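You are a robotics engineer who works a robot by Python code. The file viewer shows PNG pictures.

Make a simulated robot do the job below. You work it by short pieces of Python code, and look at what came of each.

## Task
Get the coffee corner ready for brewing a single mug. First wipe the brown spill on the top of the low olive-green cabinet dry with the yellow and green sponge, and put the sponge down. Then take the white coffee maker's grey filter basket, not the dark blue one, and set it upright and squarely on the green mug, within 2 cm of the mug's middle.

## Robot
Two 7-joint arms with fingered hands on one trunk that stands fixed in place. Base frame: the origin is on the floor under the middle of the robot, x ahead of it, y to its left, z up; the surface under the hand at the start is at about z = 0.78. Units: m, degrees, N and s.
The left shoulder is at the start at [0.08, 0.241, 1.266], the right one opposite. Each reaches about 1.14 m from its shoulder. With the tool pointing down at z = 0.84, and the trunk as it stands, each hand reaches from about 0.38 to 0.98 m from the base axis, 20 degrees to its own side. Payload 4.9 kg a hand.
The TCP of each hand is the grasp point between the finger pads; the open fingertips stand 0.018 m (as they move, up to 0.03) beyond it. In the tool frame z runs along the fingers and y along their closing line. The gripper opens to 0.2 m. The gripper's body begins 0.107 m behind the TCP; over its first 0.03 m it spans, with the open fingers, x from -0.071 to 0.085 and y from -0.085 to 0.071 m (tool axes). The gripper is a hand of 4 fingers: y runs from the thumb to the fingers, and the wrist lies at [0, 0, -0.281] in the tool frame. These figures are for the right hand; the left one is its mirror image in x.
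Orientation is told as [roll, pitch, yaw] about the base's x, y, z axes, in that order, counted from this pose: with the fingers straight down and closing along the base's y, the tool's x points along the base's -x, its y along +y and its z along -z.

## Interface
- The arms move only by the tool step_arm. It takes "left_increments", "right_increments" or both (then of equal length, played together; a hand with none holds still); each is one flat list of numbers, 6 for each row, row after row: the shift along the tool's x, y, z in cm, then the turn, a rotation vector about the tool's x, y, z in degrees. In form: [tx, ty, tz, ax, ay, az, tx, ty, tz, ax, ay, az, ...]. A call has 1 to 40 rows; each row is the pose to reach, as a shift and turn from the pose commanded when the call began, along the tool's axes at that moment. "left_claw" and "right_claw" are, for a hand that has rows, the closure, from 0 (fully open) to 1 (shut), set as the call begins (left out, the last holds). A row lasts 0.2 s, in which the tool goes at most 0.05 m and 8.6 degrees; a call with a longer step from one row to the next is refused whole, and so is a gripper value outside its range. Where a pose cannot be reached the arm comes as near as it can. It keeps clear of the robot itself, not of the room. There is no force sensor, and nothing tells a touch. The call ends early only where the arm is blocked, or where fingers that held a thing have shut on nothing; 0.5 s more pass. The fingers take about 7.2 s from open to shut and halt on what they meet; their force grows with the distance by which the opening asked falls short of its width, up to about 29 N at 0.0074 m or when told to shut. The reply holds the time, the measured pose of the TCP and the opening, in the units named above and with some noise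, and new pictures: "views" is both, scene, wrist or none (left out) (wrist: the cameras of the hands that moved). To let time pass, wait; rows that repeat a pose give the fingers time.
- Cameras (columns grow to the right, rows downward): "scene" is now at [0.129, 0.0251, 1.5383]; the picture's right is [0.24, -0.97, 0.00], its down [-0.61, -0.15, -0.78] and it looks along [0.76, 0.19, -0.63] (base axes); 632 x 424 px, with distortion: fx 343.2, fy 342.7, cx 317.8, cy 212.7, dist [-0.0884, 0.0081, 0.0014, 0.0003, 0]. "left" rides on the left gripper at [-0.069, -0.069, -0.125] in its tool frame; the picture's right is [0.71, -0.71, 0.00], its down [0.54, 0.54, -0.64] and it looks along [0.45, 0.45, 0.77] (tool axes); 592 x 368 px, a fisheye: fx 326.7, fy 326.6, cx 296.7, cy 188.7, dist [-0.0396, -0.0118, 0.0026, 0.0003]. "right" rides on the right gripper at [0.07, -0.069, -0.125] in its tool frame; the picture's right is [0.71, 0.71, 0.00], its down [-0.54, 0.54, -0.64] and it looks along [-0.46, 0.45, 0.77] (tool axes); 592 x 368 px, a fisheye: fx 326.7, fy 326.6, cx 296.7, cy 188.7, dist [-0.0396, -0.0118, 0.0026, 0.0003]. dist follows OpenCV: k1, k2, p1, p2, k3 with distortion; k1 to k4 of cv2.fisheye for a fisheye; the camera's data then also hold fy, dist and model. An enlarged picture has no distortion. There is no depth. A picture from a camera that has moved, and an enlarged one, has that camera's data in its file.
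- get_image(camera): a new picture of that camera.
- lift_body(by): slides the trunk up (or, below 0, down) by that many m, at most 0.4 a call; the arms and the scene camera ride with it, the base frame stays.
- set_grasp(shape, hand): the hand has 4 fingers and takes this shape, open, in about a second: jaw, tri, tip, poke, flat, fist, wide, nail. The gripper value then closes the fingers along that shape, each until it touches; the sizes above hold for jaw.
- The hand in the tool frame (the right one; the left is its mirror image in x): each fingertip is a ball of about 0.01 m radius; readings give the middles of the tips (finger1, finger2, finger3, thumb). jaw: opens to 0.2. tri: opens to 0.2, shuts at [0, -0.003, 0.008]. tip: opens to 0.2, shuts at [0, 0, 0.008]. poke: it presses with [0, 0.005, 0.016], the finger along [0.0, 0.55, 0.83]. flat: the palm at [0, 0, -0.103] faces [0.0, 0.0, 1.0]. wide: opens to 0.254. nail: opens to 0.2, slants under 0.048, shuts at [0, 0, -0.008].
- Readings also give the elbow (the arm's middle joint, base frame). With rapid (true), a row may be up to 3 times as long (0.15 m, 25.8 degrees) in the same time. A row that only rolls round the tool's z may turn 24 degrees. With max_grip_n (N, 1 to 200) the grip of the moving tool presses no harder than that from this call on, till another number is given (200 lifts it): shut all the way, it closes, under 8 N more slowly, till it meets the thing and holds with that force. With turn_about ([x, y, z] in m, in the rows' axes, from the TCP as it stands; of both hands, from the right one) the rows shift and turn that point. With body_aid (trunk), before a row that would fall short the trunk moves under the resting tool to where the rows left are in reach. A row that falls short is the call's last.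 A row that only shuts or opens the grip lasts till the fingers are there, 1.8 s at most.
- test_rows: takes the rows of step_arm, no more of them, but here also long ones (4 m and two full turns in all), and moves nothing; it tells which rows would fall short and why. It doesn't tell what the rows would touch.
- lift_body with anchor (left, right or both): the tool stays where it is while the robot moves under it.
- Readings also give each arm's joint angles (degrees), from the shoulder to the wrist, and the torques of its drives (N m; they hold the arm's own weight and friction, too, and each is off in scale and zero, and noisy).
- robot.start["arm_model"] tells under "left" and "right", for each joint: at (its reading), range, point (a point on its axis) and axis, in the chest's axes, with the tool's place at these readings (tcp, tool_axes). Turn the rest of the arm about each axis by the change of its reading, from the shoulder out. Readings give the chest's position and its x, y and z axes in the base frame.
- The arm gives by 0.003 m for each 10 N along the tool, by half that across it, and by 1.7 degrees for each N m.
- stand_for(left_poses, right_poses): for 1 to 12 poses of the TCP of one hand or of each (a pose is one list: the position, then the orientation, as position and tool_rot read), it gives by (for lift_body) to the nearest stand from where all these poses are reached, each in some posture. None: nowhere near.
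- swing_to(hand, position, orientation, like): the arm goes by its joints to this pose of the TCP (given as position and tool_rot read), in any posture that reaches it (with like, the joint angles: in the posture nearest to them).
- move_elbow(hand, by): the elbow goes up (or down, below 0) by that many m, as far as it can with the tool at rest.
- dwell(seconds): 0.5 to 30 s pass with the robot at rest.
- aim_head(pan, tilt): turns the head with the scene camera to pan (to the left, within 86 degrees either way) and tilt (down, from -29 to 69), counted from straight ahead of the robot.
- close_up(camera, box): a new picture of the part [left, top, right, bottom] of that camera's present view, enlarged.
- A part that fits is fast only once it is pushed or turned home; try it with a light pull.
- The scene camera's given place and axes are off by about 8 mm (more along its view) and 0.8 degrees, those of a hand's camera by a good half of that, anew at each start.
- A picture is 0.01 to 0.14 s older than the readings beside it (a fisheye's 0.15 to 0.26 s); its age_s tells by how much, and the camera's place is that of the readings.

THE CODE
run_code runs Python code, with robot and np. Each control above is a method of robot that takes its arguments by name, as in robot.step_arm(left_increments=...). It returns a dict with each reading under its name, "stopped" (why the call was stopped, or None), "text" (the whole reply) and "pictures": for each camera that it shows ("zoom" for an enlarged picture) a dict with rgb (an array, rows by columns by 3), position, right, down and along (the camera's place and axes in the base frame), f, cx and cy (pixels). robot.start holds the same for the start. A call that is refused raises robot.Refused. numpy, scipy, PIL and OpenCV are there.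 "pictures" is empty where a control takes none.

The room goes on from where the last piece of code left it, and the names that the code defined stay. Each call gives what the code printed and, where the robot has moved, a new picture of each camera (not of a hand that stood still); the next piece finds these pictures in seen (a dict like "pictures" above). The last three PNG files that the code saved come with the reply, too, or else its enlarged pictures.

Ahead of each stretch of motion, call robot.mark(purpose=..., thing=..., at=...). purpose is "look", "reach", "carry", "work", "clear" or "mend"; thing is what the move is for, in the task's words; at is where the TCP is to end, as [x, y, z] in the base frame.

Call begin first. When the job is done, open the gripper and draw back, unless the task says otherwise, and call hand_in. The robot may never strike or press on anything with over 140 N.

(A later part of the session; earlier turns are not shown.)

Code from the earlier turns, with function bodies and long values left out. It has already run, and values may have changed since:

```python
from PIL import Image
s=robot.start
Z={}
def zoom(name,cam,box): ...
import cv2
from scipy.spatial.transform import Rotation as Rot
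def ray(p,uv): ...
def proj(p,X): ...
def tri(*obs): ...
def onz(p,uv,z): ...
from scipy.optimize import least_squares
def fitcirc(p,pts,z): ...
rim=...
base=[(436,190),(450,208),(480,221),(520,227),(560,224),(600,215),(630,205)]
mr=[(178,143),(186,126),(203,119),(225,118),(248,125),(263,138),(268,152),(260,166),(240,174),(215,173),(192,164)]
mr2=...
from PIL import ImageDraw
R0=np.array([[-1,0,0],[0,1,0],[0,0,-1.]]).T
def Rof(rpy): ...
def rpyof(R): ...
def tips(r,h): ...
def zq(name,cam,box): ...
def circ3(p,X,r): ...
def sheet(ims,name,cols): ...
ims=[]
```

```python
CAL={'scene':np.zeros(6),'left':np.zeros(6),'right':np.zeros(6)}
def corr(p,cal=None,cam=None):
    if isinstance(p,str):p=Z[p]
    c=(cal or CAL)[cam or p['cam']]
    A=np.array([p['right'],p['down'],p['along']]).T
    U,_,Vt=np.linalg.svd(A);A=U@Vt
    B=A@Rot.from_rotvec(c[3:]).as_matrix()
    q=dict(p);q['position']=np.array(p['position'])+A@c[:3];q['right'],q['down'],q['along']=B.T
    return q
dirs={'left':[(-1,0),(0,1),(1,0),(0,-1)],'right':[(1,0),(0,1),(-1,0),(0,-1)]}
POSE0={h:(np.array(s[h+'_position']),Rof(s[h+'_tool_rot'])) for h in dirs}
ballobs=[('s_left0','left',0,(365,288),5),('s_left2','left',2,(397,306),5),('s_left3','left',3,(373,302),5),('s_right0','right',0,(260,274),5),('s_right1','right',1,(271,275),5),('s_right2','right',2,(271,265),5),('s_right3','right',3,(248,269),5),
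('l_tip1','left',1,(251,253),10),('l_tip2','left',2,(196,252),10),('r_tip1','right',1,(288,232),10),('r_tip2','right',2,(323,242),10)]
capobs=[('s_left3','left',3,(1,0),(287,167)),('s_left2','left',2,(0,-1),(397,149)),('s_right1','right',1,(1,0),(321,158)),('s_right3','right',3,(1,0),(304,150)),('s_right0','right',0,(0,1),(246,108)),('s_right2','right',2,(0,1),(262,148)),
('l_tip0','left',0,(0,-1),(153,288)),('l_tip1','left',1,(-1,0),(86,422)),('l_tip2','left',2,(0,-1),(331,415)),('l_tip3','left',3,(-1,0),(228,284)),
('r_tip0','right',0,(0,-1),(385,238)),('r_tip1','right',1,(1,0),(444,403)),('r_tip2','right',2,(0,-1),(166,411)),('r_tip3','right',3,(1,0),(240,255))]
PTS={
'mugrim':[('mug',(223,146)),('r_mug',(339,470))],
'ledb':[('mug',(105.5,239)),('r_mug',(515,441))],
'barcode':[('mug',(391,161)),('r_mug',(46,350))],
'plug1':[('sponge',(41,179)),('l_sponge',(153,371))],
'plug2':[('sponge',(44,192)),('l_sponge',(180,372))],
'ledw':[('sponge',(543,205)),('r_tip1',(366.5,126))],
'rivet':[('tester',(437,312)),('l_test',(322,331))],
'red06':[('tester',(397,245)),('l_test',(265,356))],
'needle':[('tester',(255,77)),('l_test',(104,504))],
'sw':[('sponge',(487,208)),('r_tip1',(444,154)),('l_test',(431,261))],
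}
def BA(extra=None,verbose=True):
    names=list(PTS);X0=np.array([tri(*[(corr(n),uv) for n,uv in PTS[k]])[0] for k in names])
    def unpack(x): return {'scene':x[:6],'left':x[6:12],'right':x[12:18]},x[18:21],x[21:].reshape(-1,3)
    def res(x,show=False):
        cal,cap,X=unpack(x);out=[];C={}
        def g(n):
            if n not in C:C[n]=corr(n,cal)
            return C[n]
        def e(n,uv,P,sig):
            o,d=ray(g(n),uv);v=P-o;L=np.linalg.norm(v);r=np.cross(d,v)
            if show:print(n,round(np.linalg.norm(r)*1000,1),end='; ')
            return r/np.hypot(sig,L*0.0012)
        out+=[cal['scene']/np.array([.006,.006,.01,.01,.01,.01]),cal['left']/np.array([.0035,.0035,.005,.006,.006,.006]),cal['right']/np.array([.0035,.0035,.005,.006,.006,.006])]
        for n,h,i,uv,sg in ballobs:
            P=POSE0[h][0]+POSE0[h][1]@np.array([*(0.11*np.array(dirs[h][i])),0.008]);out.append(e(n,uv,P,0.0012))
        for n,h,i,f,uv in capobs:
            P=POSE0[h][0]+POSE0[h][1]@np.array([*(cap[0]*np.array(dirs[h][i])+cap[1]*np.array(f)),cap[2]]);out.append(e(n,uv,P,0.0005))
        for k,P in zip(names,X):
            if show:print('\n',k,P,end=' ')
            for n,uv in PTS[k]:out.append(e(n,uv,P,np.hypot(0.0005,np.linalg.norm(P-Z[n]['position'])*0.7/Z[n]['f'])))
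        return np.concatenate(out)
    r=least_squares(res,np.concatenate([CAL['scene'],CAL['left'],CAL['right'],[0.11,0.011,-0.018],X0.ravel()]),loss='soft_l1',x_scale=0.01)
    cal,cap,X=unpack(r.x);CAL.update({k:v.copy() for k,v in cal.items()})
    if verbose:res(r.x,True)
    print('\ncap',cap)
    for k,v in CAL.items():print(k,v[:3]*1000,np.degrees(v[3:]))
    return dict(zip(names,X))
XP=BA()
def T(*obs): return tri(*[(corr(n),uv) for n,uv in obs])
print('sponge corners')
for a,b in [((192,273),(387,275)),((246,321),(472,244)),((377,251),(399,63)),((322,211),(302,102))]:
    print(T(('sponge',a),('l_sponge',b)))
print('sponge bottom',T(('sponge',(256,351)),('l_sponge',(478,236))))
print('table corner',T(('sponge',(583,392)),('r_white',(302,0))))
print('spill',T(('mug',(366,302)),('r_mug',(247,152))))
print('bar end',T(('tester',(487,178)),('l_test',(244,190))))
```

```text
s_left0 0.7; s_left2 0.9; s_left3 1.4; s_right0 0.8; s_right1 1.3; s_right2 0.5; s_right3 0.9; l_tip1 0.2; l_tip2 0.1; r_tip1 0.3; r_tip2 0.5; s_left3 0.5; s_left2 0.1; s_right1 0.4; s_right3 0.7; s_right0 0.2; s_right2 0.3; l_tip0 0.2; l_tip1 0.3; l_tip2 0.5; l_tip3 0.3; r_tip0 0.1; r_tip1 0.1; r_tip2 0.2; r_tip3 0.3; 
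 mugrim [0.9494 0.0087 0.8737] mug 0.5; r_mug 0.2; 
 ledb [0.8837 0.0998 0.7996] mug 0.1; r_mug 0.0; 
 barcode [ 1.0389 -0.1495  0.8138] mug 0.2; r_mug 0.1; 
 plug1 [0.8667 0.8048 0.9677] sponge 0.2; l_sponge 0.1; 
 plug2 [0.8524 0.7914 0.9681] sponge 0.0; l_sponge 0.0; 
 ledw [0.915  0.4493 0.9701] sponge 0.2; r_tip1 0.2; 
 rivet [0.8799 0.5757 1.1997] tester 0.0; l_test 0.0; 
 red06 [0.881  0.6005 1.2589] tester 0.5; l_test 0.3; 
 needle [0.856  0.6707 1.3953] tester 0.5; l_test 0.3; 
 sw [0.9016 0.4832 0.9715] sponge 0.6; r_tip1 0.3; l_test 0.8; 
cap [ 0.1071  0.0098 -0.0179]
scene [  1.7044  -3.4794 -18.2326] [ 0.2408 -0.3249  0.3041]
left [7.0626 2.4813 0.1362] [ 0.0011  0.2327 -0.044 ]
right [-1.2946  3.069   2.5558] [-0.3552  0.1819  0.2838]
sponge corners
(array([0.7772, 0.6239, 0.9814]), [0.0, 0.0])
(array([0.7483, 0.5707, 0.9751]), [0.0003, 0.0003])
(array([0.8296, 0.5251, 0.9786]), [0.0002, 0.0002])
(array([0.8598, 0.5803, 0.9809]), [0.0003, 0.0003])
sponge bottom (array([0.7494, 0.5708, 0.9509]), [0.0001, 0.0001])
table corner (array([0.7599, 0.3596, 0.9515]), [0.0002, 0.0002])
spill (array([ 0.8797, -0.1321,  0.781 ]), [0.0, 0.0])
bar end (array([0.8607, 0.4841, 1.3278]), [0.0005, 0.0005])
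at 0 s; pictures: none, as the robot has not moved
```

```python
for z in [1.22,1.23,1.24,1.25]:print('rim',z,fitcirc(corr('basket'),rim,z))
for z in [0.95]:print('base',z,fitcirc(corr('sponge'),base,z))
riml=[(233,0),(246,50),(250,100),(243,143),(228,164),(205,169),(175,160),(150,148)]
for z in [1.22,1.23,1.24,1.25]:print('rim l',z,fitcirc(corr('l_test'),riml,z))
print('mug',fitcirc(corr('mug'),mr,0.874),fitcirc(corr('r_mug'),mr2,0.874))
SP=np.array([onz(corr('r_mug'),uv,0.781) for uv in [(173,118),(195,98),(220,83),(245,93),(270,107),(300,111),(320,135),(321,165),(300,197),(270,216),(240,221),(210,208),(190,170)]]);print(SP)
print('sweet top',T(('sponge',(223,52)),('l_tip0',(247,160))))
print('sweet base',[onz(corr('sponge'),uv,0.95) for uv in [(224,208),(260,223),(290,224),(311,210)]])
print('cab',[onz(corr('mug'),uv,0.781) for uv in [(457,380),(0,306),(421,372),(0,297),(425,200),(441,200)]])
print('box',[onz(corr('mug'),uv,0.781) for uv in [(470,201),(265,163)]])
print('tray',[onz(corr('mug'),uv,0.85) for uv in [(520,197),(565,350)]])
zoom('l_basket','left',[0,0,75,75]);Z['l_basket']['cam']='left'
zoom('tab','scene',[222,88,272,128]);Z['tab']['cam']='scene'
zoom('r_cab','right',[120,0,300,120]);Z['r_cab']['cam']='right'
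```

```text
rim 1.22 (array([1.0242, 0.4941, 0.0678]), np.float64(0.0012570100534290696))
rim 1.23 (array([0.9969, 0.4798, 0.0657]), np.float64(0.001219198740580421))
rim 1.24 (array([0.9697, 0.4656, 0.0637]), np.float64(0.0011813874283564257))
rim 1.25 (array([0.9424, 0.4513, 0.0617]), np.float64(0.0011435761157966573))
base 0.95 (array([0.9999, 0.4822, 0.0865]), np.float64(0.0014217484787725498))
rim l 1.22 (array([1.0009, 0.4812, 0.0645]), np.float64(0.0005488928964127865))
rim l 1.23 (array([0.992 , 0.4791, 0.0625]), np.float64(0.0005317130207751555))
rim l 1.24 (array([0.983 , 0.4771, 0.0605]), np.float64(0.0005145331447352006))
rim l 1.25 (array([0.9741, 0.4751, 0.0585]), np.float64(0.0004973532683731768))
mug (array([0.9504, 0.0095, 0.0397]), np.float64(0.000473546705503064)) (array([0.9504, 0.0095, 0.0393]), np.float64(0.0007710894969779683))
[[ 0.8953 -0.1722  0.781 ]
 [ 0.879  -0.1699  0.781 ]
 [ 0.8638 -0.1648  0.781 ]
 [ 0.8579 -0.1521  0.781 ]
 [ 0.8534 -0.1379  0.781 ]
 [ 0.8432 -0.1249  0.781 ]
 [ 0.8443 -0.1089  0.781 ]
 [ 0.8552 -0.098   0.781 ]
 [ 0.8763 -0.095   0.781 ]
 [ 0.8963 -0.1003  0.781 ]
 [ 0.9107 -0.1109  0.781 ]
 [ 0.9175 -0.1279  0.781 ]
 [ 0.9096 -0.1489  0.781 ]]
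sweet top (array([0.8901, 0.6401, 1.0744]), [0.0043, 0.0043])
sweet base [array([0.887 , 0.6794, 0.95  ]), array([0.8763, 0.6449, 0.95  ]), array([0.8801, 0.6242, 0.95  ]), array([0.8991, 0.619 , 0.95  ])]
cab [array([ 0.8095, -0.2036,  0.781 ]), array([0.7985, 0.1777, 0.781 ]), array([ 0.811 , -0.1755,  0.781 ]), array([0.8088, 0.1802, 0.781 ]), array([ 1.0283, -0.1876,  0.781 ]), array([ 1.0319, -0.2025,  0.781 ])]
box [array([ 1.037 , -0.2293,  0.781 ]), array([ 1.0469, -0.0354,  0.781 ])]
tray [array([ 0.9706, -0.2498,  0.85  ]), array([ 0.7972, -0.2651,  0.85  ])]
l_basket (592, 592, 3) {'position': array([0.7214, 0.4203, 1.538 ]), 'right': array([-0.7084, -0.7058,  0.0011]), 'down': array([-0.5403,  0.5432,  0.6426]), 'along': array([-0.4541,  0.4547, -0.7662]), 'f': 350.6, 'cx': 751.5, 'cy': 751.5, 'age_s': 0.199}
tab (421, 632, 3) {'position': array([0.129 , 0.0251, 1.5383]), 'right': array([ 0.2448, -0.9696,  0.0001]), 'down': array([-0.6079, -0.1536, -0.779 ]), 'along': array([ 0.7553,  0.1906, -0.627 ]), 'f': 3440.6, 'cx': 1037.7, 'cy': 1278.7, 'age_s': 0.023}
r_cab (592, 592, 3) {'position': array([ 0.7053, -0.1989,  1.4813]), 'right': array([-0.7078,  0.7064, -0.0006]), 'down': array([0.5425, 0.5441, 0.6401]), 'along': array([ 0.4525,  0.4527, -0.7683]), 'f': 801.1, 'cx': 582.5, 'cy': 692.8, 'age_s': 0.255}
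at 0 s; pictures: l_basket.png, tab.png, r_cab.png
```

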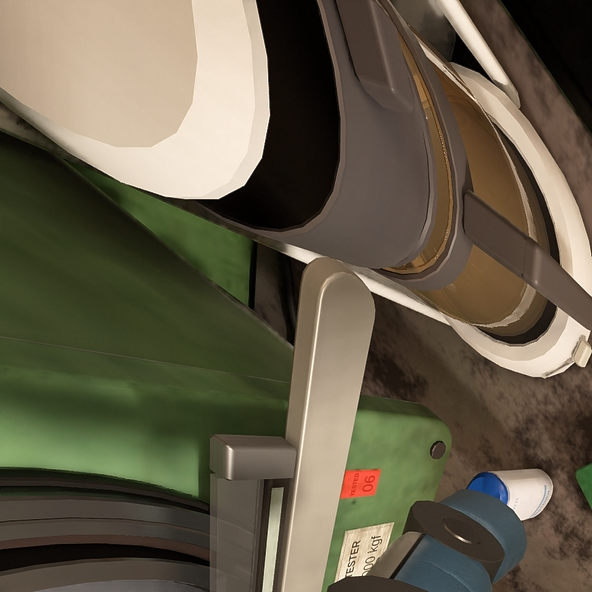

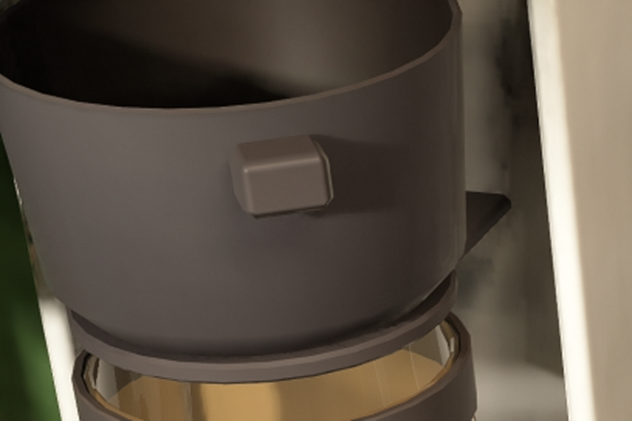

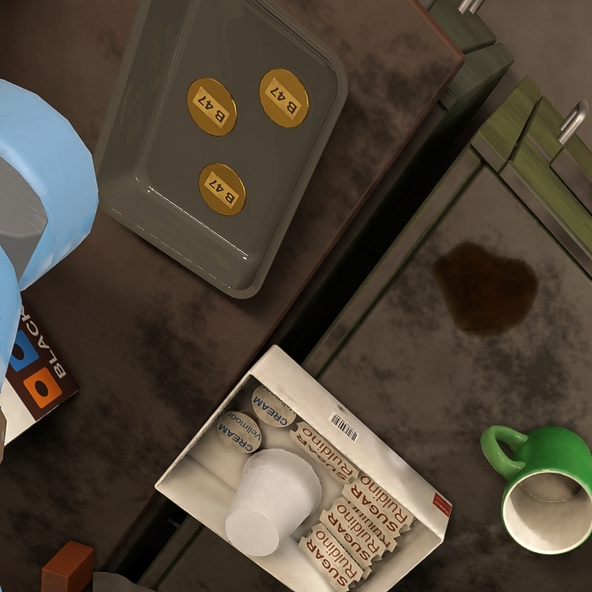

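```python
def zoom(name,cam,box):
    p=zq(name,cam,box);Image.fromarray(p['rgb']).save(name+'.png');return p
zoom('corner','scene',[415,250,485,312])
zoom('r_corner','right',[215,0,285,50])
print('bench corner',T(('wide2',(409,366)),('r_cab',(464,55))))
print('coins',T(('mug',(577,266)),('r_cab',(222,188))),T(('mug',(620,306)),('r_cab',(212,106))))
print('tray corner',T(('mug',(522,197)),('r_cab',(245,297))))
print('box corner',T(('mug',(488,148)),('r_cab',(276,346))))
```

```text
bench corner (array([ 0.7795, -0.2384,  0.7653]), [0.0003, 0.0003])
coins (array([ 0.9635, -0.3144,  0.7866]), [0.0004, 0.0004]) (array([ 0.9244, -0.3447,  0.7839]), [0.0002, 0.0002])
tray corner (array([ 1.0009, -0.2609,  0.8254]), [0.0001, 0.0001])
box corner (array([ 0.9907, -0.2199,  0.8818]), [0.0033, 0.0033])
at 0 s; pictures: corner.png, r_corner.png
```

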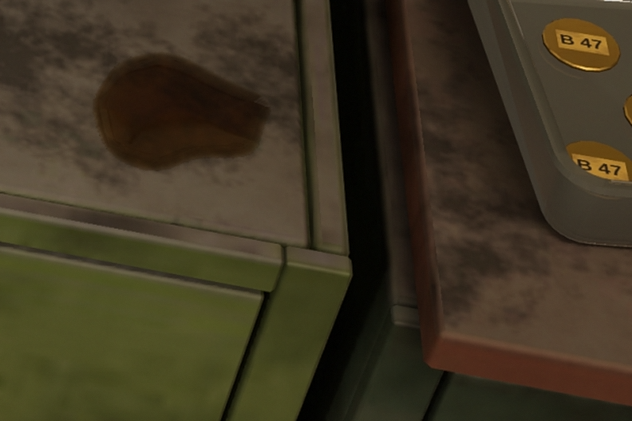

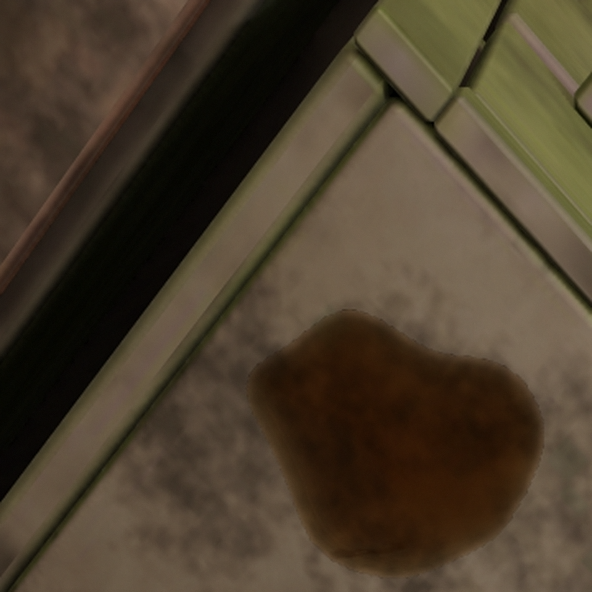

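```python
SPG=np.array([0.8037,0.575,0.95]); yawS=-28.5
def Rt(yaw,tilt,roll=0):
    # tool leaning forward (along yaw) by tilt, then rolled about its own z
    return Rot.from_euler('z',yaw,degrees=True).as_matrix()@Rot.from_euler('y',-tilt,degrees=True).as_matrix()@R0@Rot.from_euler('z',roll,degrees=True).as_matrix()
print(Rt(yawS,22),rpyof(Rt(yawS,22)))
CMD={h:(np.array(s[h+'_position']),Rof([0,0,0])) for h in ['left','right']}
def rows(h,poses,frm=None):
    p0,Rr=frm or CMD[h];out=[]
    for p,R in poses:
        out+=list(100*Rr.T@(np.array(p)-p0))+list(Rot.from_matrix(Rr.T@R).as_rotvec(degrees=True))
    return [float(x) for x in out]
Rg=Rt(yawS,22)
t=robot.test_rows(left_increments=rows('left',[([0.69,0.62,1.08],Rg),([0.80,0.576,0.976],Rg),([0.72,0.58,1.04],Rg),([0.66,0.3,1.04],Rg),([0.70,-0.03,0.95],Rg),([0.88,-0.135,0.85],Rg),([0.88,-0.135,0.805],Rg),([0.89,-0.19,0.805],Rg)]))
print(t['text'])
robot.mark(purpose='reach',thing='yellow and green sponge',at=[0.80,0.576,0.976])
r=robot.set_grasp(shape='tip',hand='left');print(r['text'])
```

```text
[[-0.8148  0.4772  0.3292]
 [ 0.4424  0.8788 -0.1787]
 [-0.3746  0.     -0.9272]] [  0.  -22.  -28.5]
every row is in reach
left fingertips at the last pose, as now bent (base frame): [[0.98, -0.242, 0.839], [0.943, -0.097, 0.798], [0.801, -0.145, 0.757], [0.838, -0.29, 0.798]]
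time_s: 0.9
left_position: [0.6512, 0.4904, 1.4134]
left_tool_rot: [-0.3, 0.0, 0.1]
left_grip_width: 0.1999
left_shape: tip
left_fingertips: [[-0.1433, 0.0004, -0.0123], [-0.0003, 0.1105, 0.0085], [0.1442, -0.0001, -0.0117], [0.0007, -0.1099, 0.0078]]
left_joint angles: [63.7, 120.7, -71.6, 70.3, -64.6, 115.2, -72.5]
left_joint torques: [-0.99, 29.75, 13.2, -3.89, -0.01, 0.27, 0.09]
left_elbow: [0.2823, 0.5654, 1.5039]
right_position: [0.7769, -0.1306, 1.3576]
right_tool_rot: [-0.1, 0.1, -0.1]
right_grip_width: 0.2001
right_shape: jaw
right_fingertips: [[0.1085, -0.0003, 0.008], [0.0001, 0.109, 0.0078], [-0.1092, 0.0, 0.0081], [-0.0004, -0.1102, 0.0072]]
right_joint angles: [21.6, 113.8, -73.9, 58.1, 103.1, -115.3, -47.1]
right_joint torques: [-5.09, 37.5, 14.62, 1.69, -0.06, -0.35, 0.31]
right_elbow: [0.4694, -0.3529, 1.4569]
trunk travel left (down, up): [-0.284, 0.556]
chest position: [0.006, 0.003, 1.266]
chest axes: [[1.0, 0.0, -0.005], [0.0, 1.0, -0.0014], [0.005, 0.0014, 1.0]]
head pan, tilt: [14.2, 38.5]
at 1 s; pictures: scene
```

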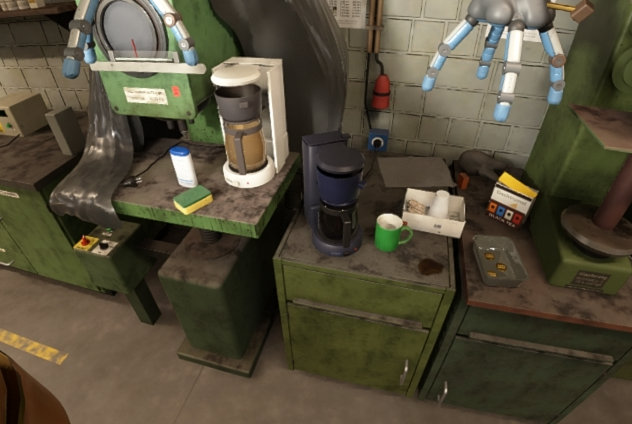

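```python
from scipy.interpolate import PchipInterpolator, CubicSpline
from scipy.spatial.transform import RotationSpline, Slerp
def path(h,wps,vmax=0.035,amax=6.0,n=None,frm=None):
    P=[(frm or CMD[h])]+[(np.array(p,float),R) for p,R in wps]
    Rb=P[0][1]
    V=np.array([np.r_[p,Rot.from_matrix(Rb.T@R).as_rotvec(degrees=True)] for p,R in P])
    def cost(D): return np.maximum(np.linalg.norm(D[:,:3],axis=1)/vmax,np.linalg.norm(D[:,3:],axis=1)/amax)
    u=np.r_[0,np.cumsum(cost(np.diff(V,axis=0))+1e-6)]
    f=PchipInterpolator(u,V,axis=0)
    uu=np.linspace(0,u[-1],600);VV=f(uu);c=np.r_[0,np.cumsum(cost(np.diff(VV,axis=0)))]
    n=n or int(np.ceil(c[-1]+3))
    k=np.arange(n)+0.5;w=np.minimum(1,np.minimum(k,n-k)/3.0);sfrac=np.cumsum(w)/w.sum()
    out=f(np.interp(sfrac*c[-1],c,uu))
    return [(v[:3],Rb@Rot.from_rotvec(v[3:],degrees=True).as_matrix()) for v in out]
LOG=[]
def show(r,hs):
    print('t',r['time_s'],'stopped',r['stopped'],'chest',r['chest position'])
    for h in hs:
        print(h,r[h+'_position'],r[h+'_tool_rot'],'cmd',CMD[h][0],rpyof(CMD[h][1]).round(1),'w',r[h+'_grip_width'])
        print('  q',r[h+'_joint angles'],'tau',r[h+'_joint torques'],'elbow',r[h+'_elbow']);print('  tips',r[h+'_fingertips'])
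def go(left=None,right=None,**kw):
    a={}
    for h,ps in (('left',left),('right',right)):
        if ps: a[h+'_increments']=rows(h,ps)
    r=robot.step_arm(**a,**kw);LOG.append(r)
    for h,ps in (('left',left),('right',right)):
        if ps: CMD[h]=(np.array(ps[-1][0]),ps[-1][1])
    show(r,[h for h,ps in (('left',left),('right',right)) if ps])
    if r['stopped']:print(r['text'])
    return r
Rg=Rt(yawS,22)
ax=np.array([np.cos(np.radians(yawS)),np.sin(np.radians(yawS)),0])
pinch=SPG+[0,0,0.0175]
G=pinch-0.008*Rg[:,2]
pre=G-0.04*ax+[0,0,0.04]
ps=path('left',[([0.665,0.56,1.22],Rt(-17,13)),([0.705,0.60,1.07],Rg),(pre,Rg)],vmax=0.026)
print(len(ps),G)
for p,R in ps:print(p,'far finger',p+R@[-0.144,0,-0.012])
print(robot.test_rows(left_increments=rows('left',ps))['text'])
r=go(left=ps,left_claw=0.52)
```

```text
21 [0.8011 0.5764 0.9749]
[0.6513 0.492  1.4096] far finger [0.7952 0.4911 1.4223]
[0.6514 0.4967 1.398 ] far finger [0.7951 0.4931 1.4128]
[0.6519 0.5044 1.3786] far finger [0.795  0.4963 1.3968]
[0.6529 0.5135 1.3553] far finger [0.795  0.5001 1.3775]
[0.6543 0.5223 1.3319] far finger [0.7952 0.5038 1.3581]
[0.656  0.5308 1.3084] far finger [0.7954 0.5074 1.3385]
[0.6581 0.539  1.2848] far finger [0.7957 0.5109 1.3188]
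[0.6605 0.547  1.2611] far finger [0.7961 0.5142 1.2989]
[0.663  0.5546 1.2374] far finger [0.7964 0.5175 1.2788]
[0.6658 0.562  1.2136] far finger [0.7967 0.5206 1.2587]
[0.6692 0.5697 1.19  ] far finger [0.7972 0.5239 1.239 ]
[0.6735 0.5776 1.1666] far finger [0.7982 0.5275 1.2198]
[0.6788 0.5852 1.1433] far finger [0.8    0.531  1.2005]
[0.6853 0.5919 1.1201] far finger [0.803  0.5343 1.1809]
[0.6932 0.5972 1.0969] far finger [0.8081 0.537  1.1605]
[0.703  0.5999 1.074 ] far finger [0.8164 0.5384 1.1391]
[0.7169 0.5999 1.0533] far finger [0.8303 0.5383 1.1184]
[0.7353 0.5991 1.0364] far finger [0.8487 0.5375 1.1014]
[0.7521 0.5975 1.024 ] far finger [0.8654 0.536  1.0891]
[0.7624 0.5961 1.0172] far finger [0.8758 0.5345 1.0822]
[0.7659 0.5955 1.0149] far finger [0.8793 0.534  1.08  ]
every row is in reach
left fingertips at the last pose, as now bent (base frame): [[0.877, 0.532, 1.081], [0.819, 0.689, 1.008], [0.642, 0.659, 0.973], [0.714, 0.495, 1.008]]
t 6.2 stopped None chest [0.0064, 0.0024, 1.2666]
left [0.7637, 0.5935, 1.0148] [0.0, -22.0, -28.2] cmd [0.7659 0.5955 1.0149] [  0.  -22.  -28.5] w 0.0959
  q [72.5, 84.0, -80.6, 80.9, -89.7, 77.4, -111.2] tau [-0.5, 34.98, 17.08, 2.64, 0.21, -0.44, 0.09] elbow [0.253, 0.6544, 1.2261]
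  tips [[-0.1423, 0.0003, -0.0114], [-0.0004, 0.0579, 0.0076], [0.1434, -0.0001, -0.0104], [0.0001, -0.0577, 0.008]]
at 6 s; pictures: scene, left
```

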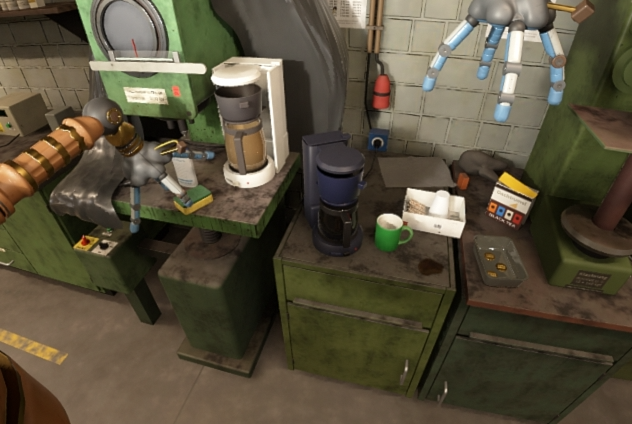

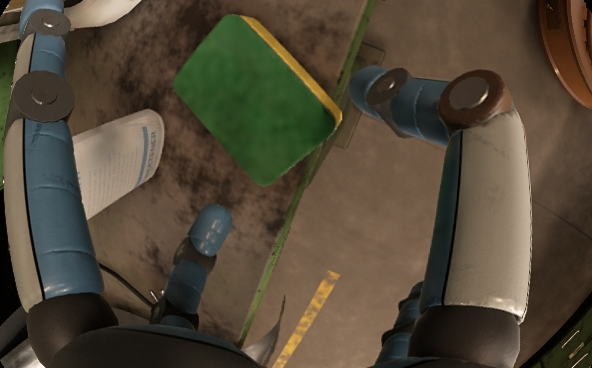

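```python
p=zoom('l_sp2','left',[160,0,360,200]);print(p['position'])
zoom('l_maker2','left',[0,0,150,120])
zoom('s_pre','scene',[110,120,290,250])
```

```text
[0.7455 0.5247 1.1566]
at 6 s; pictures: l_sp2.png, l_maker2.png, s_pre.png
```

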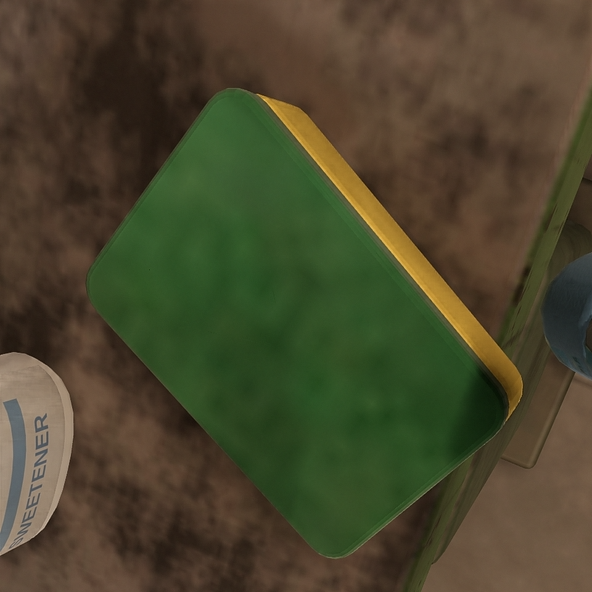

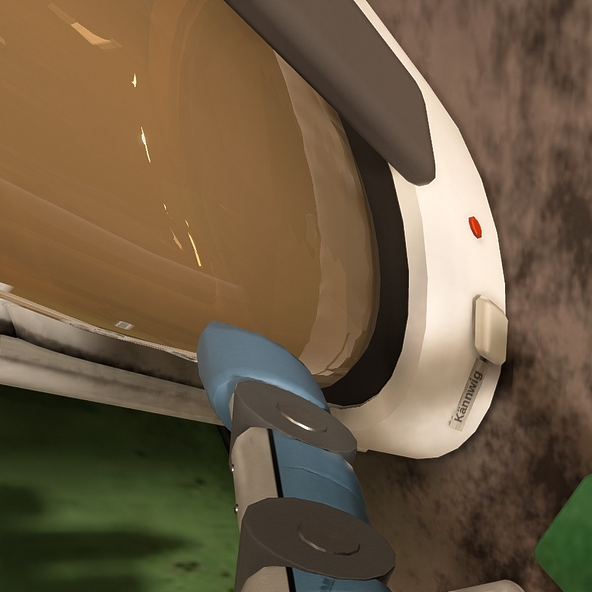

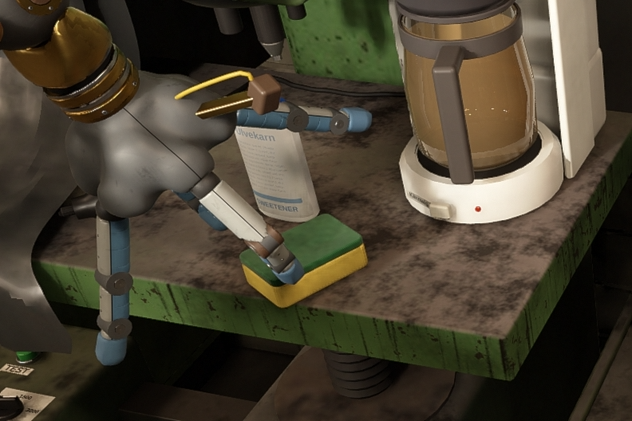

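```python
PTS['ledw'].append(('l_maker2',(475.5,227)))
PTS['sw'].append(('l_maker2',(493,331)))
XP=BA(verbose=False);print(XP['ledw'],XP['sw'],XP['mugrim'])
for a,b,c in [((192,273),(387,275),(334,558)),((246,321),(472,244),(505,412)),((377,251),(399,63),(233,90)),((322,211),(302,102),(87,285))]:
    print(T(('sponge',a),('l_sponge',b),('l_sp2',c)))
print('bottom',T(('sp2',(240,372)),('l_sp2',(523,388))),T(('sp2',(485,251)),('l_sp2',(298,107))))
lat=np.array([-ax[1],ax[0],0])
for uv in [(215,97),(91,268),(95,309),(314,549),(352,552),(500,429),(499,385),(260,97)]:
    X=onz(corr('l_sp2'),uv,0.978);print(X,((X-SPG)@ax).round(4),((X-SPG)@lat).round(4))
```

```text
cap [ 0.1071  0.0098 -0.018 ]
scene [  2.0129  -4.3039 -18.7164] [ 0.1503 -0.346   0.2875]
left [7.0385 2.4609 0.1109] [-0.0125  0.2327 -0.063 ]
right [-1.2646  3.2594  2.5303] [-0.2938  0.1722  0.2689]
[0.9147 0.4495 0.9689] [0.9018 0.484  0.97  ] [0.9495 0.0085 0.8727]
(array([0.7766, 0.6243, 0.9806]), [0.0001, 0.0007, 0.0008])
(array([0.7487, 0.572 , 0.9735]), [0.0006, 0.0007, 0.0009])
(array([0.8309, 0.5276, 0.9754]), [0.001, 0.0018, 0.0021])
(array([0.8597, 0.5817, 0.9784]), [0.0011, 0.0012, 0.002])
bottom (array([0.7488, 0.5705, 0.9511]), [0.001, 0.001]) (array([0.8267, 0.5288, 0.9481]), [0.0, 0.0])
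[0.833  0.5322 0.978 ] 0.0461 -0.0237
[0.8572 0.578  0.978 ] 0.0456 0.0282
[0.8547 0.5875 0.978 ] 0.0389 0.0353
[0.7823 0.6256 0.978 ] -0.043 0.0343
[0.7722 0.6218 0.978 ] -0.05 0.0261
[0.7483 0.576  0.978 ] -0.0492 -0.0256
[0.7523 0.5666 0.978 ] -0.0412 -0.032
[0.8228 0.529  0.978 ] 0.0387 -0.0313
at 6 s; pictures: none, as the robot has not moved
```

```python
def meas(h,n=4):
    P=[];Rr=[]
    for i in range(n):
        q=robot.get_image(camera=h)
        if h+'_position' not in q: return np.array(LOG[-1][h+'_position']),Rof(LOG[-1][h+'_tool_rot'])
        P.append(q[h+'_position']);Rr.append(Rof(q[h+'_tool_rot']))
    return np.mean(P,0),Rot.from_matrix(np.array(Rr)).mean().as_matrix()
q=robot.get_image(camera='left');print(q.keys())
CMD['left']=meas('left');print(CMD['left'][0],rpyof(CMD['left'][1]))
SPG=SPG-0.002*ax+0.0016*lat;SPG[2]=0.949
pinch=SPG+[0,0,0.018]
G=pinch-0.008*Rg[:,2]
ps=path('left',[(G,Rg)],vmax=0.018)
r=go(left=ps)
r=go(left=[(G,Rg)],left_claw=1.0,max_grip_n=20)
```

```text
dict_keys(['stopped', 'text', 'taken', 'pictures'])
[0.7637 0.5935 1.0148] [ -0.  -22.  -28.2]
t 7.9 stopped None chest [0.0067, 0.0023, 1.2666]
left [0.7987, 0.5794, 0.9756] [-0.3, -21.9, -28.7] cmd [0.8001 0.5788 0.9744] [  0.  -22.  -28.5] w 0.0959
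  q [67.3, 82.0, -82.3, 74.7, -91.1, 74.9, -113.1] tau [-0.92, 36.63, 16.82, 2.79, 0.2, -0.52, 0.06] elbow [0.287, 0.6346, 1.2061]
  tips [[-0.1423, 0.0003, -0.0114], [-0.0004, 0.0579, 0.0076], [0.1434, -0.0001, -0.0104], [0.0001, -0.0577, 0.008]]
t 10.6 stopped None chest [0.0067, 0.0023, 1.2665]
left [0.7989, 0.5791, 0.9757] [-0.3, -21.9, -28.7] cmd [0.8001 0.5788 0.9744] [  0.  -22.  -28.5] w 0.039
  q [67.3, 82.0, -82.3, 74.8, -91.1, 74.9, -113.1] tau [-0.77, 35.99, 16.83, 3.47, 0.37, -0.34, 0.08] elbow [0.287, 0.6346, 1.2061]
  tips [[-0.1328, -0.0004, -0.002], [0.0003, 0.0218, 0.0023], [0.1331, 0.0, -0.0013], [-0.0003, -0.0176, 0.0036]]
at 11 s; pictures: scene, left
```

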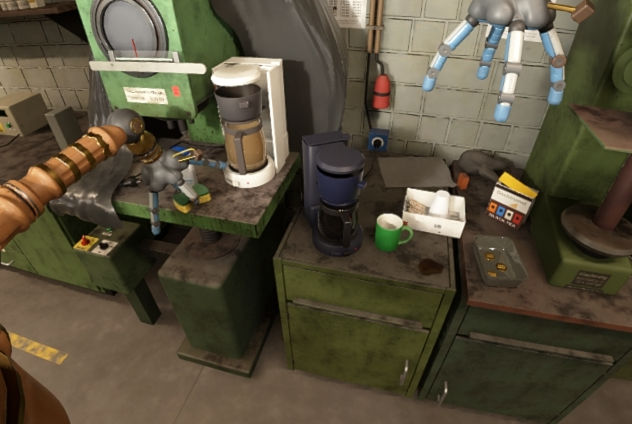

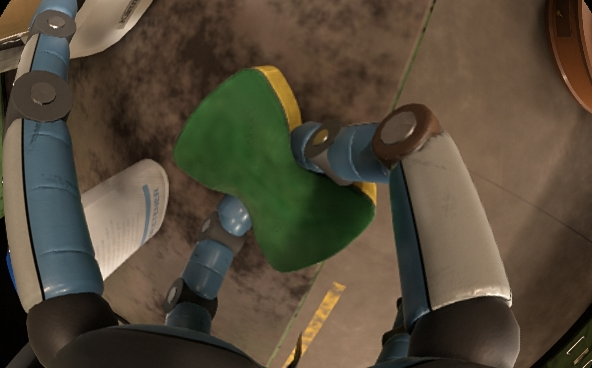

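```python
zoom('l_sp3','left',[160,50,400,290])
zoom('s_sp3','scene',[155,165,235,225])
print(LOG[-1]['text'])
```

```text
time_s: 10.6
left_position: [0.7989, 0.5791, 0.9757]
left_tool_rot: [-0.3, -21.9, -28.7]
left_grip_width: 0.039
left_shape: tip
left_fingertips: [[-0.1328, -0.0004, -0.002], [0.0003, 0.0218, 0.0023], [0.1331, 0.0, -0.0013], [-0.0003, -0.0176, 0.0036]]
left_joint angles: [67.3, 82.0, -82.3, 74.8, -91.1, 74.9, -113.1]
left_joint torques: [-0.77, 35.99, 16.83, 3.47, 0.37, -0.34, 0.08]
left_elbow: [0.287, 0.6346, 1.2061]
right_position: [0.777, -0.1307, 1.357]
right_tool_rot: [-0.1, 0.1, -0.1]
right_grip_width: 0.2001
right_shape: jaw
right_fingertips: [[0.1085, -0.0003, 0.008], [0.0001, 0.109, 0.0078], [-0.1092, 0.0, 0.0081], [-0.0004, -0.1102, 0.0072]]
right_joint angles: [21.7, 113.7, -73.8, 58.3, 103.1, -115.3, -47.1]
right_joint torques: [-4.75, 37.75, 14.85, 1.81, -0.13, -0.41, 0.33]
right_elbow: [0.4735, -0.3555, 1.4564]
left joints allow a turn about the tool's z of: [50.0, -280.0]
trunk travel left (down, up): [-0.284, 0.556]
chest position: [0.0067, 0.0023, 1.2665]
chest axes: [[1.0, 0.0, -0.0052], [0.0, 1.0, -0.0018], [0.0052, 0.0018, 1.0]]
head pan, tilt: [14.2, 38.5]
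at 11 s; pictures: l_sp3.png, s_sp3.png
```

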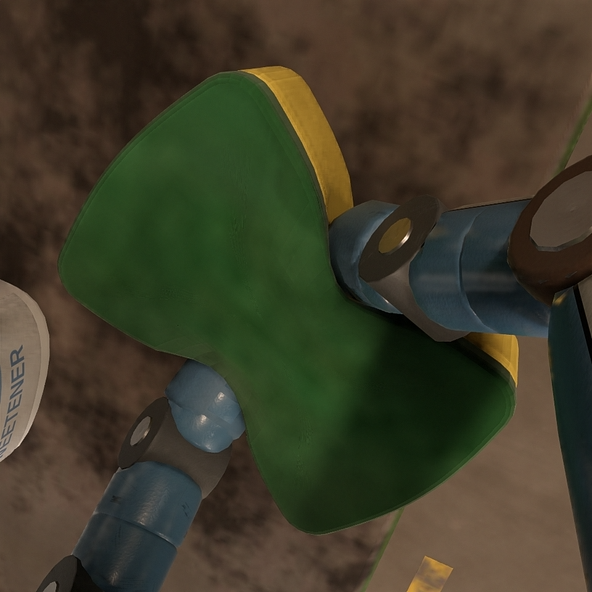

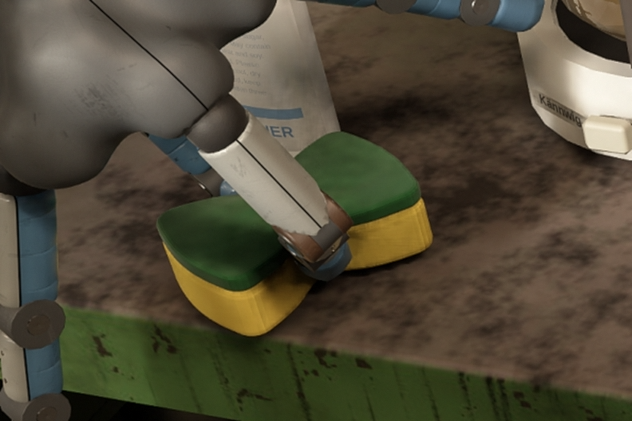

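```python
def cur(h,r=None):
    r=r or LOG[-1];return np.array(r[h+'_position']),Rof(r[h+'_tool_rot'])
def intool(h,pic,uv,axis,val,pose=None):
    p,R=pose or cur(h);o,d=ray(pic,uv);o=R.T@(o-p);d=R.T@d
    return o+d*(val-o[axis])/d[axis]
pl=corr(seen['left'],cam='left')
print('distal',intool('left',corr('l_sp3'),(140,430),0,-0.0098),'mid',intool('left',pl,(173,297),0,-0.011),'thumb mid',intool('left',pl,(398,127),0,-0.011))
print('mug handle',T(('mug',(300,185)),('r_mug',(247,365))))
print('blue handle',T(('mug',(77,152)),('r_blue',(378,22))))
print('white handle',T(('sponge',(519,167)),('l_maker2',(428,175))))
SC=np.array([0.8797,-0.1321,0.780])
print('spill radial',((SP-SC)@ax).min(),((SP-SC)@ax).max(),'lat',((SP-SC)@lat).min(),((SP-SC)@lat).max())
Gm=cur('left')[0].copy(); hold=Gm-SPG; print('hold',hold)
W0=SC+hold+0.025*lat+[0,0,0.025]
ps=path('left',[([0.785,0.586,1.01],Rg),([0.71,0.53,1.04],Rg),([0.66,0.25,1.01],Rg),([0.70,0.0,0.94],Rg),([0.83,-0.10,0.87],Rg),(W0,Rg)],vmax=0.04)
for p,R in ps:print(p,'far',p+R@[-0.133,0,0],'near',p+R@[0.133,0,0])
print(robot.test_rows(left_increments=rows('left',ps))['text'])
```

```text
distal [-0.0098  0.05   -0.0073] mid [-0.011  0.067 -0.047] thumb mid [-0.011  -0.0622 -0.0432]
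mug handle (array([ 0.9516, -0.064 ,  0.8396]), [0.0004, 0.0004])
blue handle (array([0.841 , 0.125 , 0.9333]), [0.0009, 0.0009])
white handle (array([0.9007, 0.4552, 1.0066]), [0.0006, 0.0006])
spill radial -0.04217455216776061 0.03429921998523413 lat -0.03637377055621569 0.03581644901829693
hold [-0.0038  0.0017  0.0267]
[0.7984 0.5808 0.9805] far [0.9068 0.522  1.0303] near [0.6901 0.6397 0.9306]
[0.7921 0.5849 0.9986] far [0.9005 0.5261 1.0485] near [0.6837 0.6438 0.9488]
[0.7697 0.5813 1.0206] far [0.8781 0.5224 1.0704] near [0.6614 0.6401 0.9708]
[0.7384 0.5612 1.0334] far [0.8468 0.5024 1.0832] near [0.6301 0.62   0.9836]
[0.7117 0.5333 1.0399] far [0.8201 0.4744 1.0897] near [0.6033 0.5921 0.9901]
[0.6971 0.4967 1.039 ] far [0.8055 0.4379 1.0888] near [0.5887 0.5555 0.9892]
[0.6861 0.4589 1.0363] far [0.7945 0.4001 1.0862] near [0.5778 0.5177 0.9865]
[0.6775 0.4206 1.0327] far [0.7859 0.3617 1.0825] near [0.5692 0.4794 0.9829]
[0.6708 0.382  1.0283] far [0.7791 0.3231 1.0782] near [0.5624 0.4408 0.9785]
[0.6656 0.3432 1.0235] far [0.774  0.2843 1.0733] near [0.5572 0.402  0.9736]
[0.662  0.3042 1.0181] far [0.7704 0.2454 1.0679] near [0.5536 0.3631 0.9683]
[0.6602 0.2653 1.0124] far [0.7685 0.2064 1.0622] near [0.5518 0.3241 0.9625]
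[0.6604 0.2263 1.006 ] far [0.7688 0.1675 1.0558] near [0.552  0.2852 0.9562]
[0.6627 0.1877 0.9983] far [0.7711 0.1289 1.0481] near [0.5543 0.2466 0.9485]
[0.6666 0.1495 0.9894] far [0.775  0.0907 1.0392] near [0.5583 0.2083 0.9395]
[0.6721 0.1117 0.9794] far [0.7805 0.0529 1.0292] near [0.5637 0.1706 0.9295]
[0.6791 0.0746 0.9682] far [0.7874 0.0157 1.018 ] near [0.5707 0.1334 0.9184]
[0.6878 0.0382 0.9557] far [ 0.7962 -0.0206  1.0055] near [0.5794 0.097  0.9059]
[0.6988 0.0031 0.9414] far [ 0.8072 -0.0557  0.9913] near [0.5905 0.062  0.8916]
[ 0.7174 -0.0281  0.9266] far [ 0.8258 -0.087   0.9764] near [0.6091 0.0307 0.8768]
[ 0.7438 -0.0539  0.9128] far [ 0.8522 -0.1128  0.9627] near [0.6355 0.0049 0.863 ]
[ 0.7738 -0.0753  0.8988] far [ 0.8822 -0.1341  0.9486] near [ 0.6654 -0.0165  0.8489]
[ 0.8059 -0.092   0.8832] far [ 0.9143 -0.1508  0.933 ] near [ 0.6976 -0.0332  0.8334]
[ 0.8391 -0.102   0.8644] far [ 0.9474 -0.1609  0.9143] near [ 0.7307 -0.0432  0.8146]
[ 0.8662 -0.1069  0.8466] far [ 0.9746 -0.1658  0.8964] near [ 0.7578 -0.0481  0.7968]
[ 0.8824 -0.1083  0.8354] far [ 0.9908 -0.1671  0.8853] near [ 0.774  -0.0494  0.7856]
[ 0.8878 -0.1084  0.8317] far [ 0.9962 -0.1672  0.8815] near [ 0.7795 -0.0495  0.7819]
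every row is in reach
left fingertips at the last pose, as now bent (base frame): [[0.991, -0.168, 0.884], [0.896, -0.09, 0.829], [0.775, -0.049, 0.784], [0.877, -0.126, 0.828]]
at 11 s; pictures: scene
```

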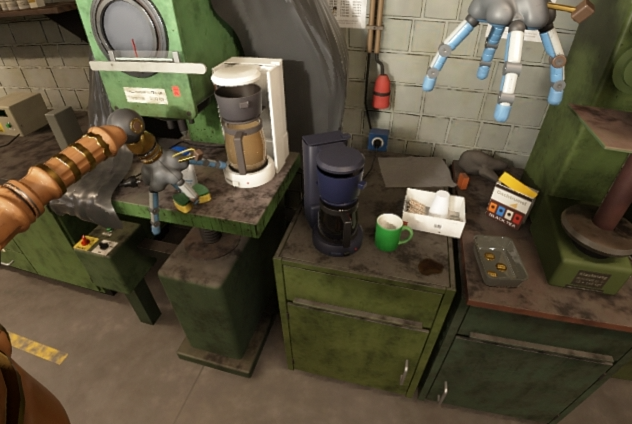

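```python
print('box corner',T(('mug',(488,148)),('r_cab',(249,374))))
print('cab corner',T(('corner',(351,268)),('r_corner',(378,10))),T(('corner',(285,246)),('r_corner',(433,122))))
Rw=Rt(-15,22)
W0=np.array([0.875,-0.104,0.780+hold[2]+0.022])
ps=path('left',[([0.785,0.586,1.01],Rg),([0.71,0.53,1.04],Rg),([0.66,0.25,1.01],Rt(-24,22)),([0.70,0.0,0.94],Rt(-18,22)),([0.82,-0.095,0.87],Rw),(W0,Rw)],vmax=0.04)
print(robot.test_rows(left_increments=rows('left',ps+[([0.885,-0.18,0.80],Rw)]))['text'])
robot.mark(purpose='carry',thing='yellow and green sponge',at=list(map(float,W0)))
r=go(left=ps)
zoom('s_w0','scene',[370,205,480,300])
zoom('l_w0','left',[140,30,420,310])
```

```text
box corner (array([ 1.039 , -0.2293,  0.8453]), [0.0006, 0.0006])
cab corner (array([ 0.8039, -0.2033,  0.7814]), [0.0001, 0.0001]) (array([ 0.8129, -0.1771,  0.7777]), [0.0002, 0.0002])
every row is in reach
left fingertips at the last pose, as now bent (base frame): [[0.999, -0.213, 0.852], [0.888, -0.16, 0.798], [0.761, -0.148, 0.752], [0.878, -0.199, 0.797]]
t 17.0 stopped None chest [0.0074, -0.0011, 1.2658]
left [0.8708, -0.1029, 0.83] [-0.1, -22.0, -15.2] cmd [ 0.875  -0.104   0.8287] [  0. -22. -15.] w 0.036
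  q [6.9, 75.9, -91.5, 64.3, -118.4, 66.7, -42.4] tau [-1.52, 38.22, 15.49, 3.4, -0.45, -0.28, 0.11] elbow [0.5153, 0.2509, 1.1579]
  tips [[-0.1291, -0.0001, 0.0007], [-0.0011, 0.0227, 0.0024], [0.1214, 0.0001, 0.0038], [0.0005, -0.0172, 0.0054]]
at 17 s; pictures: scene, left, s_w0.png, l_w0.png
```

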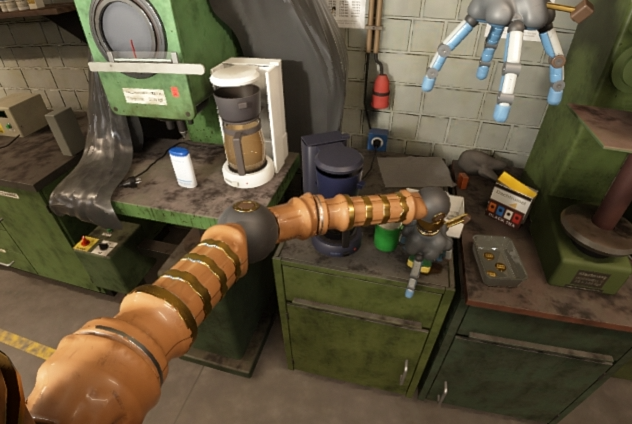

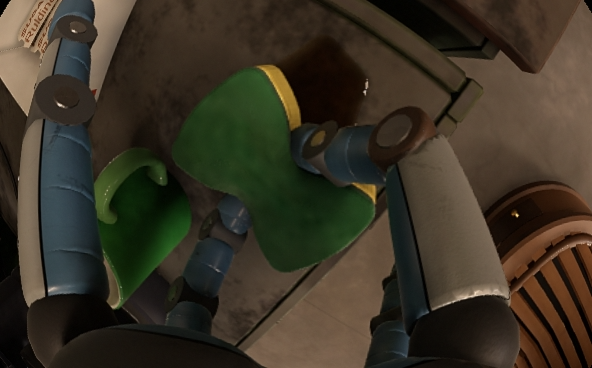

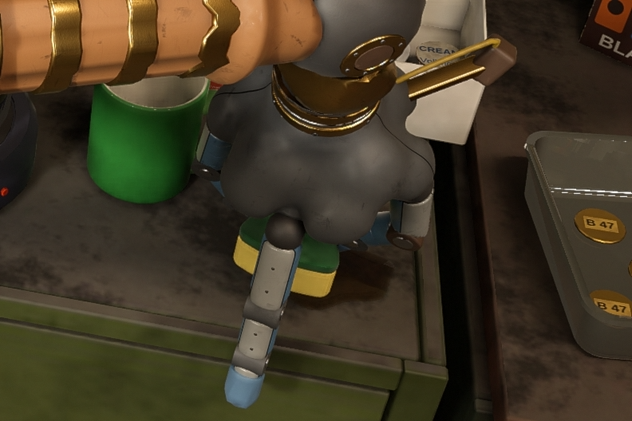

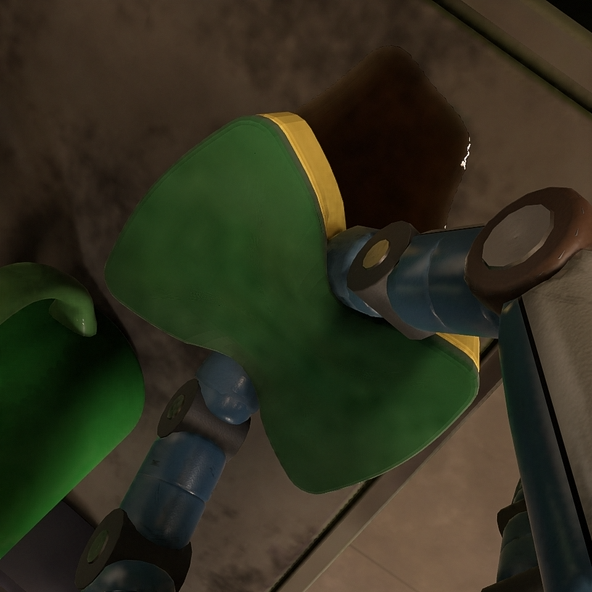

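```python
print('spill tip',T(('l_w0',(392,46)),('corner',(269,110)),('r_corner',(250,375))))
CMD['left']=cur('left')
zw=0.800
robot.mark(purpose='work',thing='brown spill',at=[0.877,-0.175,zw])
ps=[([0.874,-0.102,0.822],Rw),([0.877,-0.101,0.811],Rw),([0.878,-0.101,0.804],Rw),([0.878,-0.102,zw],Rw)]
for k in range(1,8):
    ps.append(([0.878,-0.139+0.037*np.cos(np.pi*k/7),zw],Rw))
r=go(left=ps)
zoom('s_w1','scene',[385,215,495,310])
zoom('l_w1','left',[100,60,400,360])
```

```text
spill tip (array([ 0.8982, -0.1719,  0.7734]), [0.0043, 0.0026, 0.0017])
t 19.7 stopped None chest [0.0072, -0.0014, 1.2658]
left [0.8783, -0.1769, 0.7984] [0.0, -22.1, -15.3] cmd [ 0.878 -0.176  0.8  ] [  0. -22. -15.] w 0.0337
  q [-5.5, 74.7, -90.9, 48.2, -117.1, 62.6, -45.0] tau [-1.37, 39.22, 11.46, 3.45, -0.49, -0.45, 0.25] elbow [0.5029, 0.1566, 1.1471]
  tips [[-0.1291, -0.0001, 0.0007], [-0.0007, 0.0217, 0.0039], [0.1214, 0.0001, 0.0038], [-0.0005, -0.0158, 0.0043]]
at 20 s; pictures: scene, left, s_w1.png, l_w1.png
```

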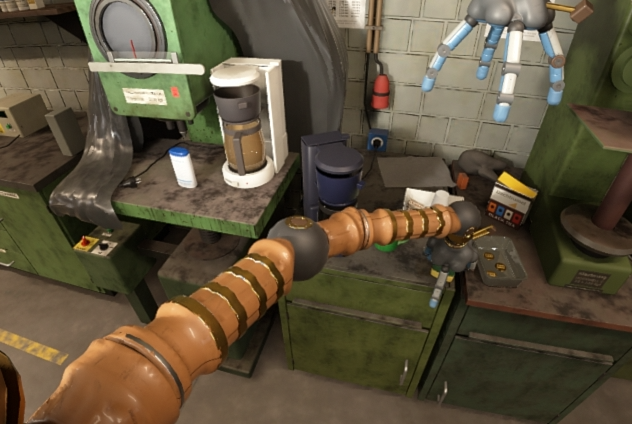

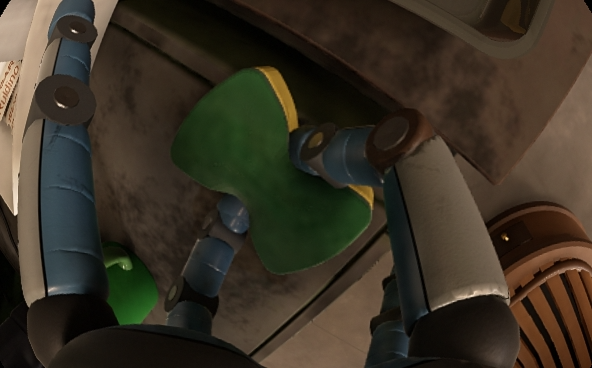

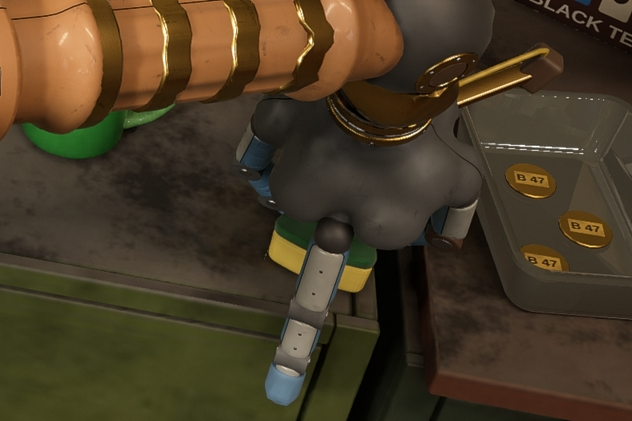

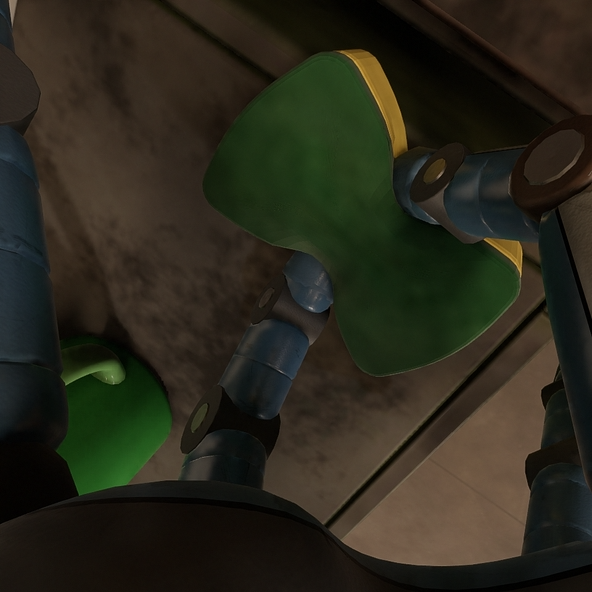

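```python
def ortho(p,z,x0,x1,y0,y1,res=0.0004):
    xs=np.arange(x1,x0,-res);ys=np.arange(y1,y0,-res)
    X,Y=np.meshgrid(xs,ys,indexing='ij');P=np.stack([X.ravel(),Y.ravel(),np.full(X.size,z)],1)
    uv=proj(p,P).reshape(*X.shape,2).astype(np.float32)
    return cv2.remap(p['rgb'],uv[...,0],uv[...,1],cv2.INTER_LINEAR)
def bright(a,g=2.0): return Image.fromarray(np.clip(a.astype(float)*g,0,255).astype(np.uint8))
bx=(0.778,0.79,0.99,-0.22,-0.02)
sheet([bright(ortho(corr(n),*bx)) for n in ['r_mug','l_w0','l_w1','s_w1']],'o.png',2)
```

```text
at 20 s; pictures: o.png
```

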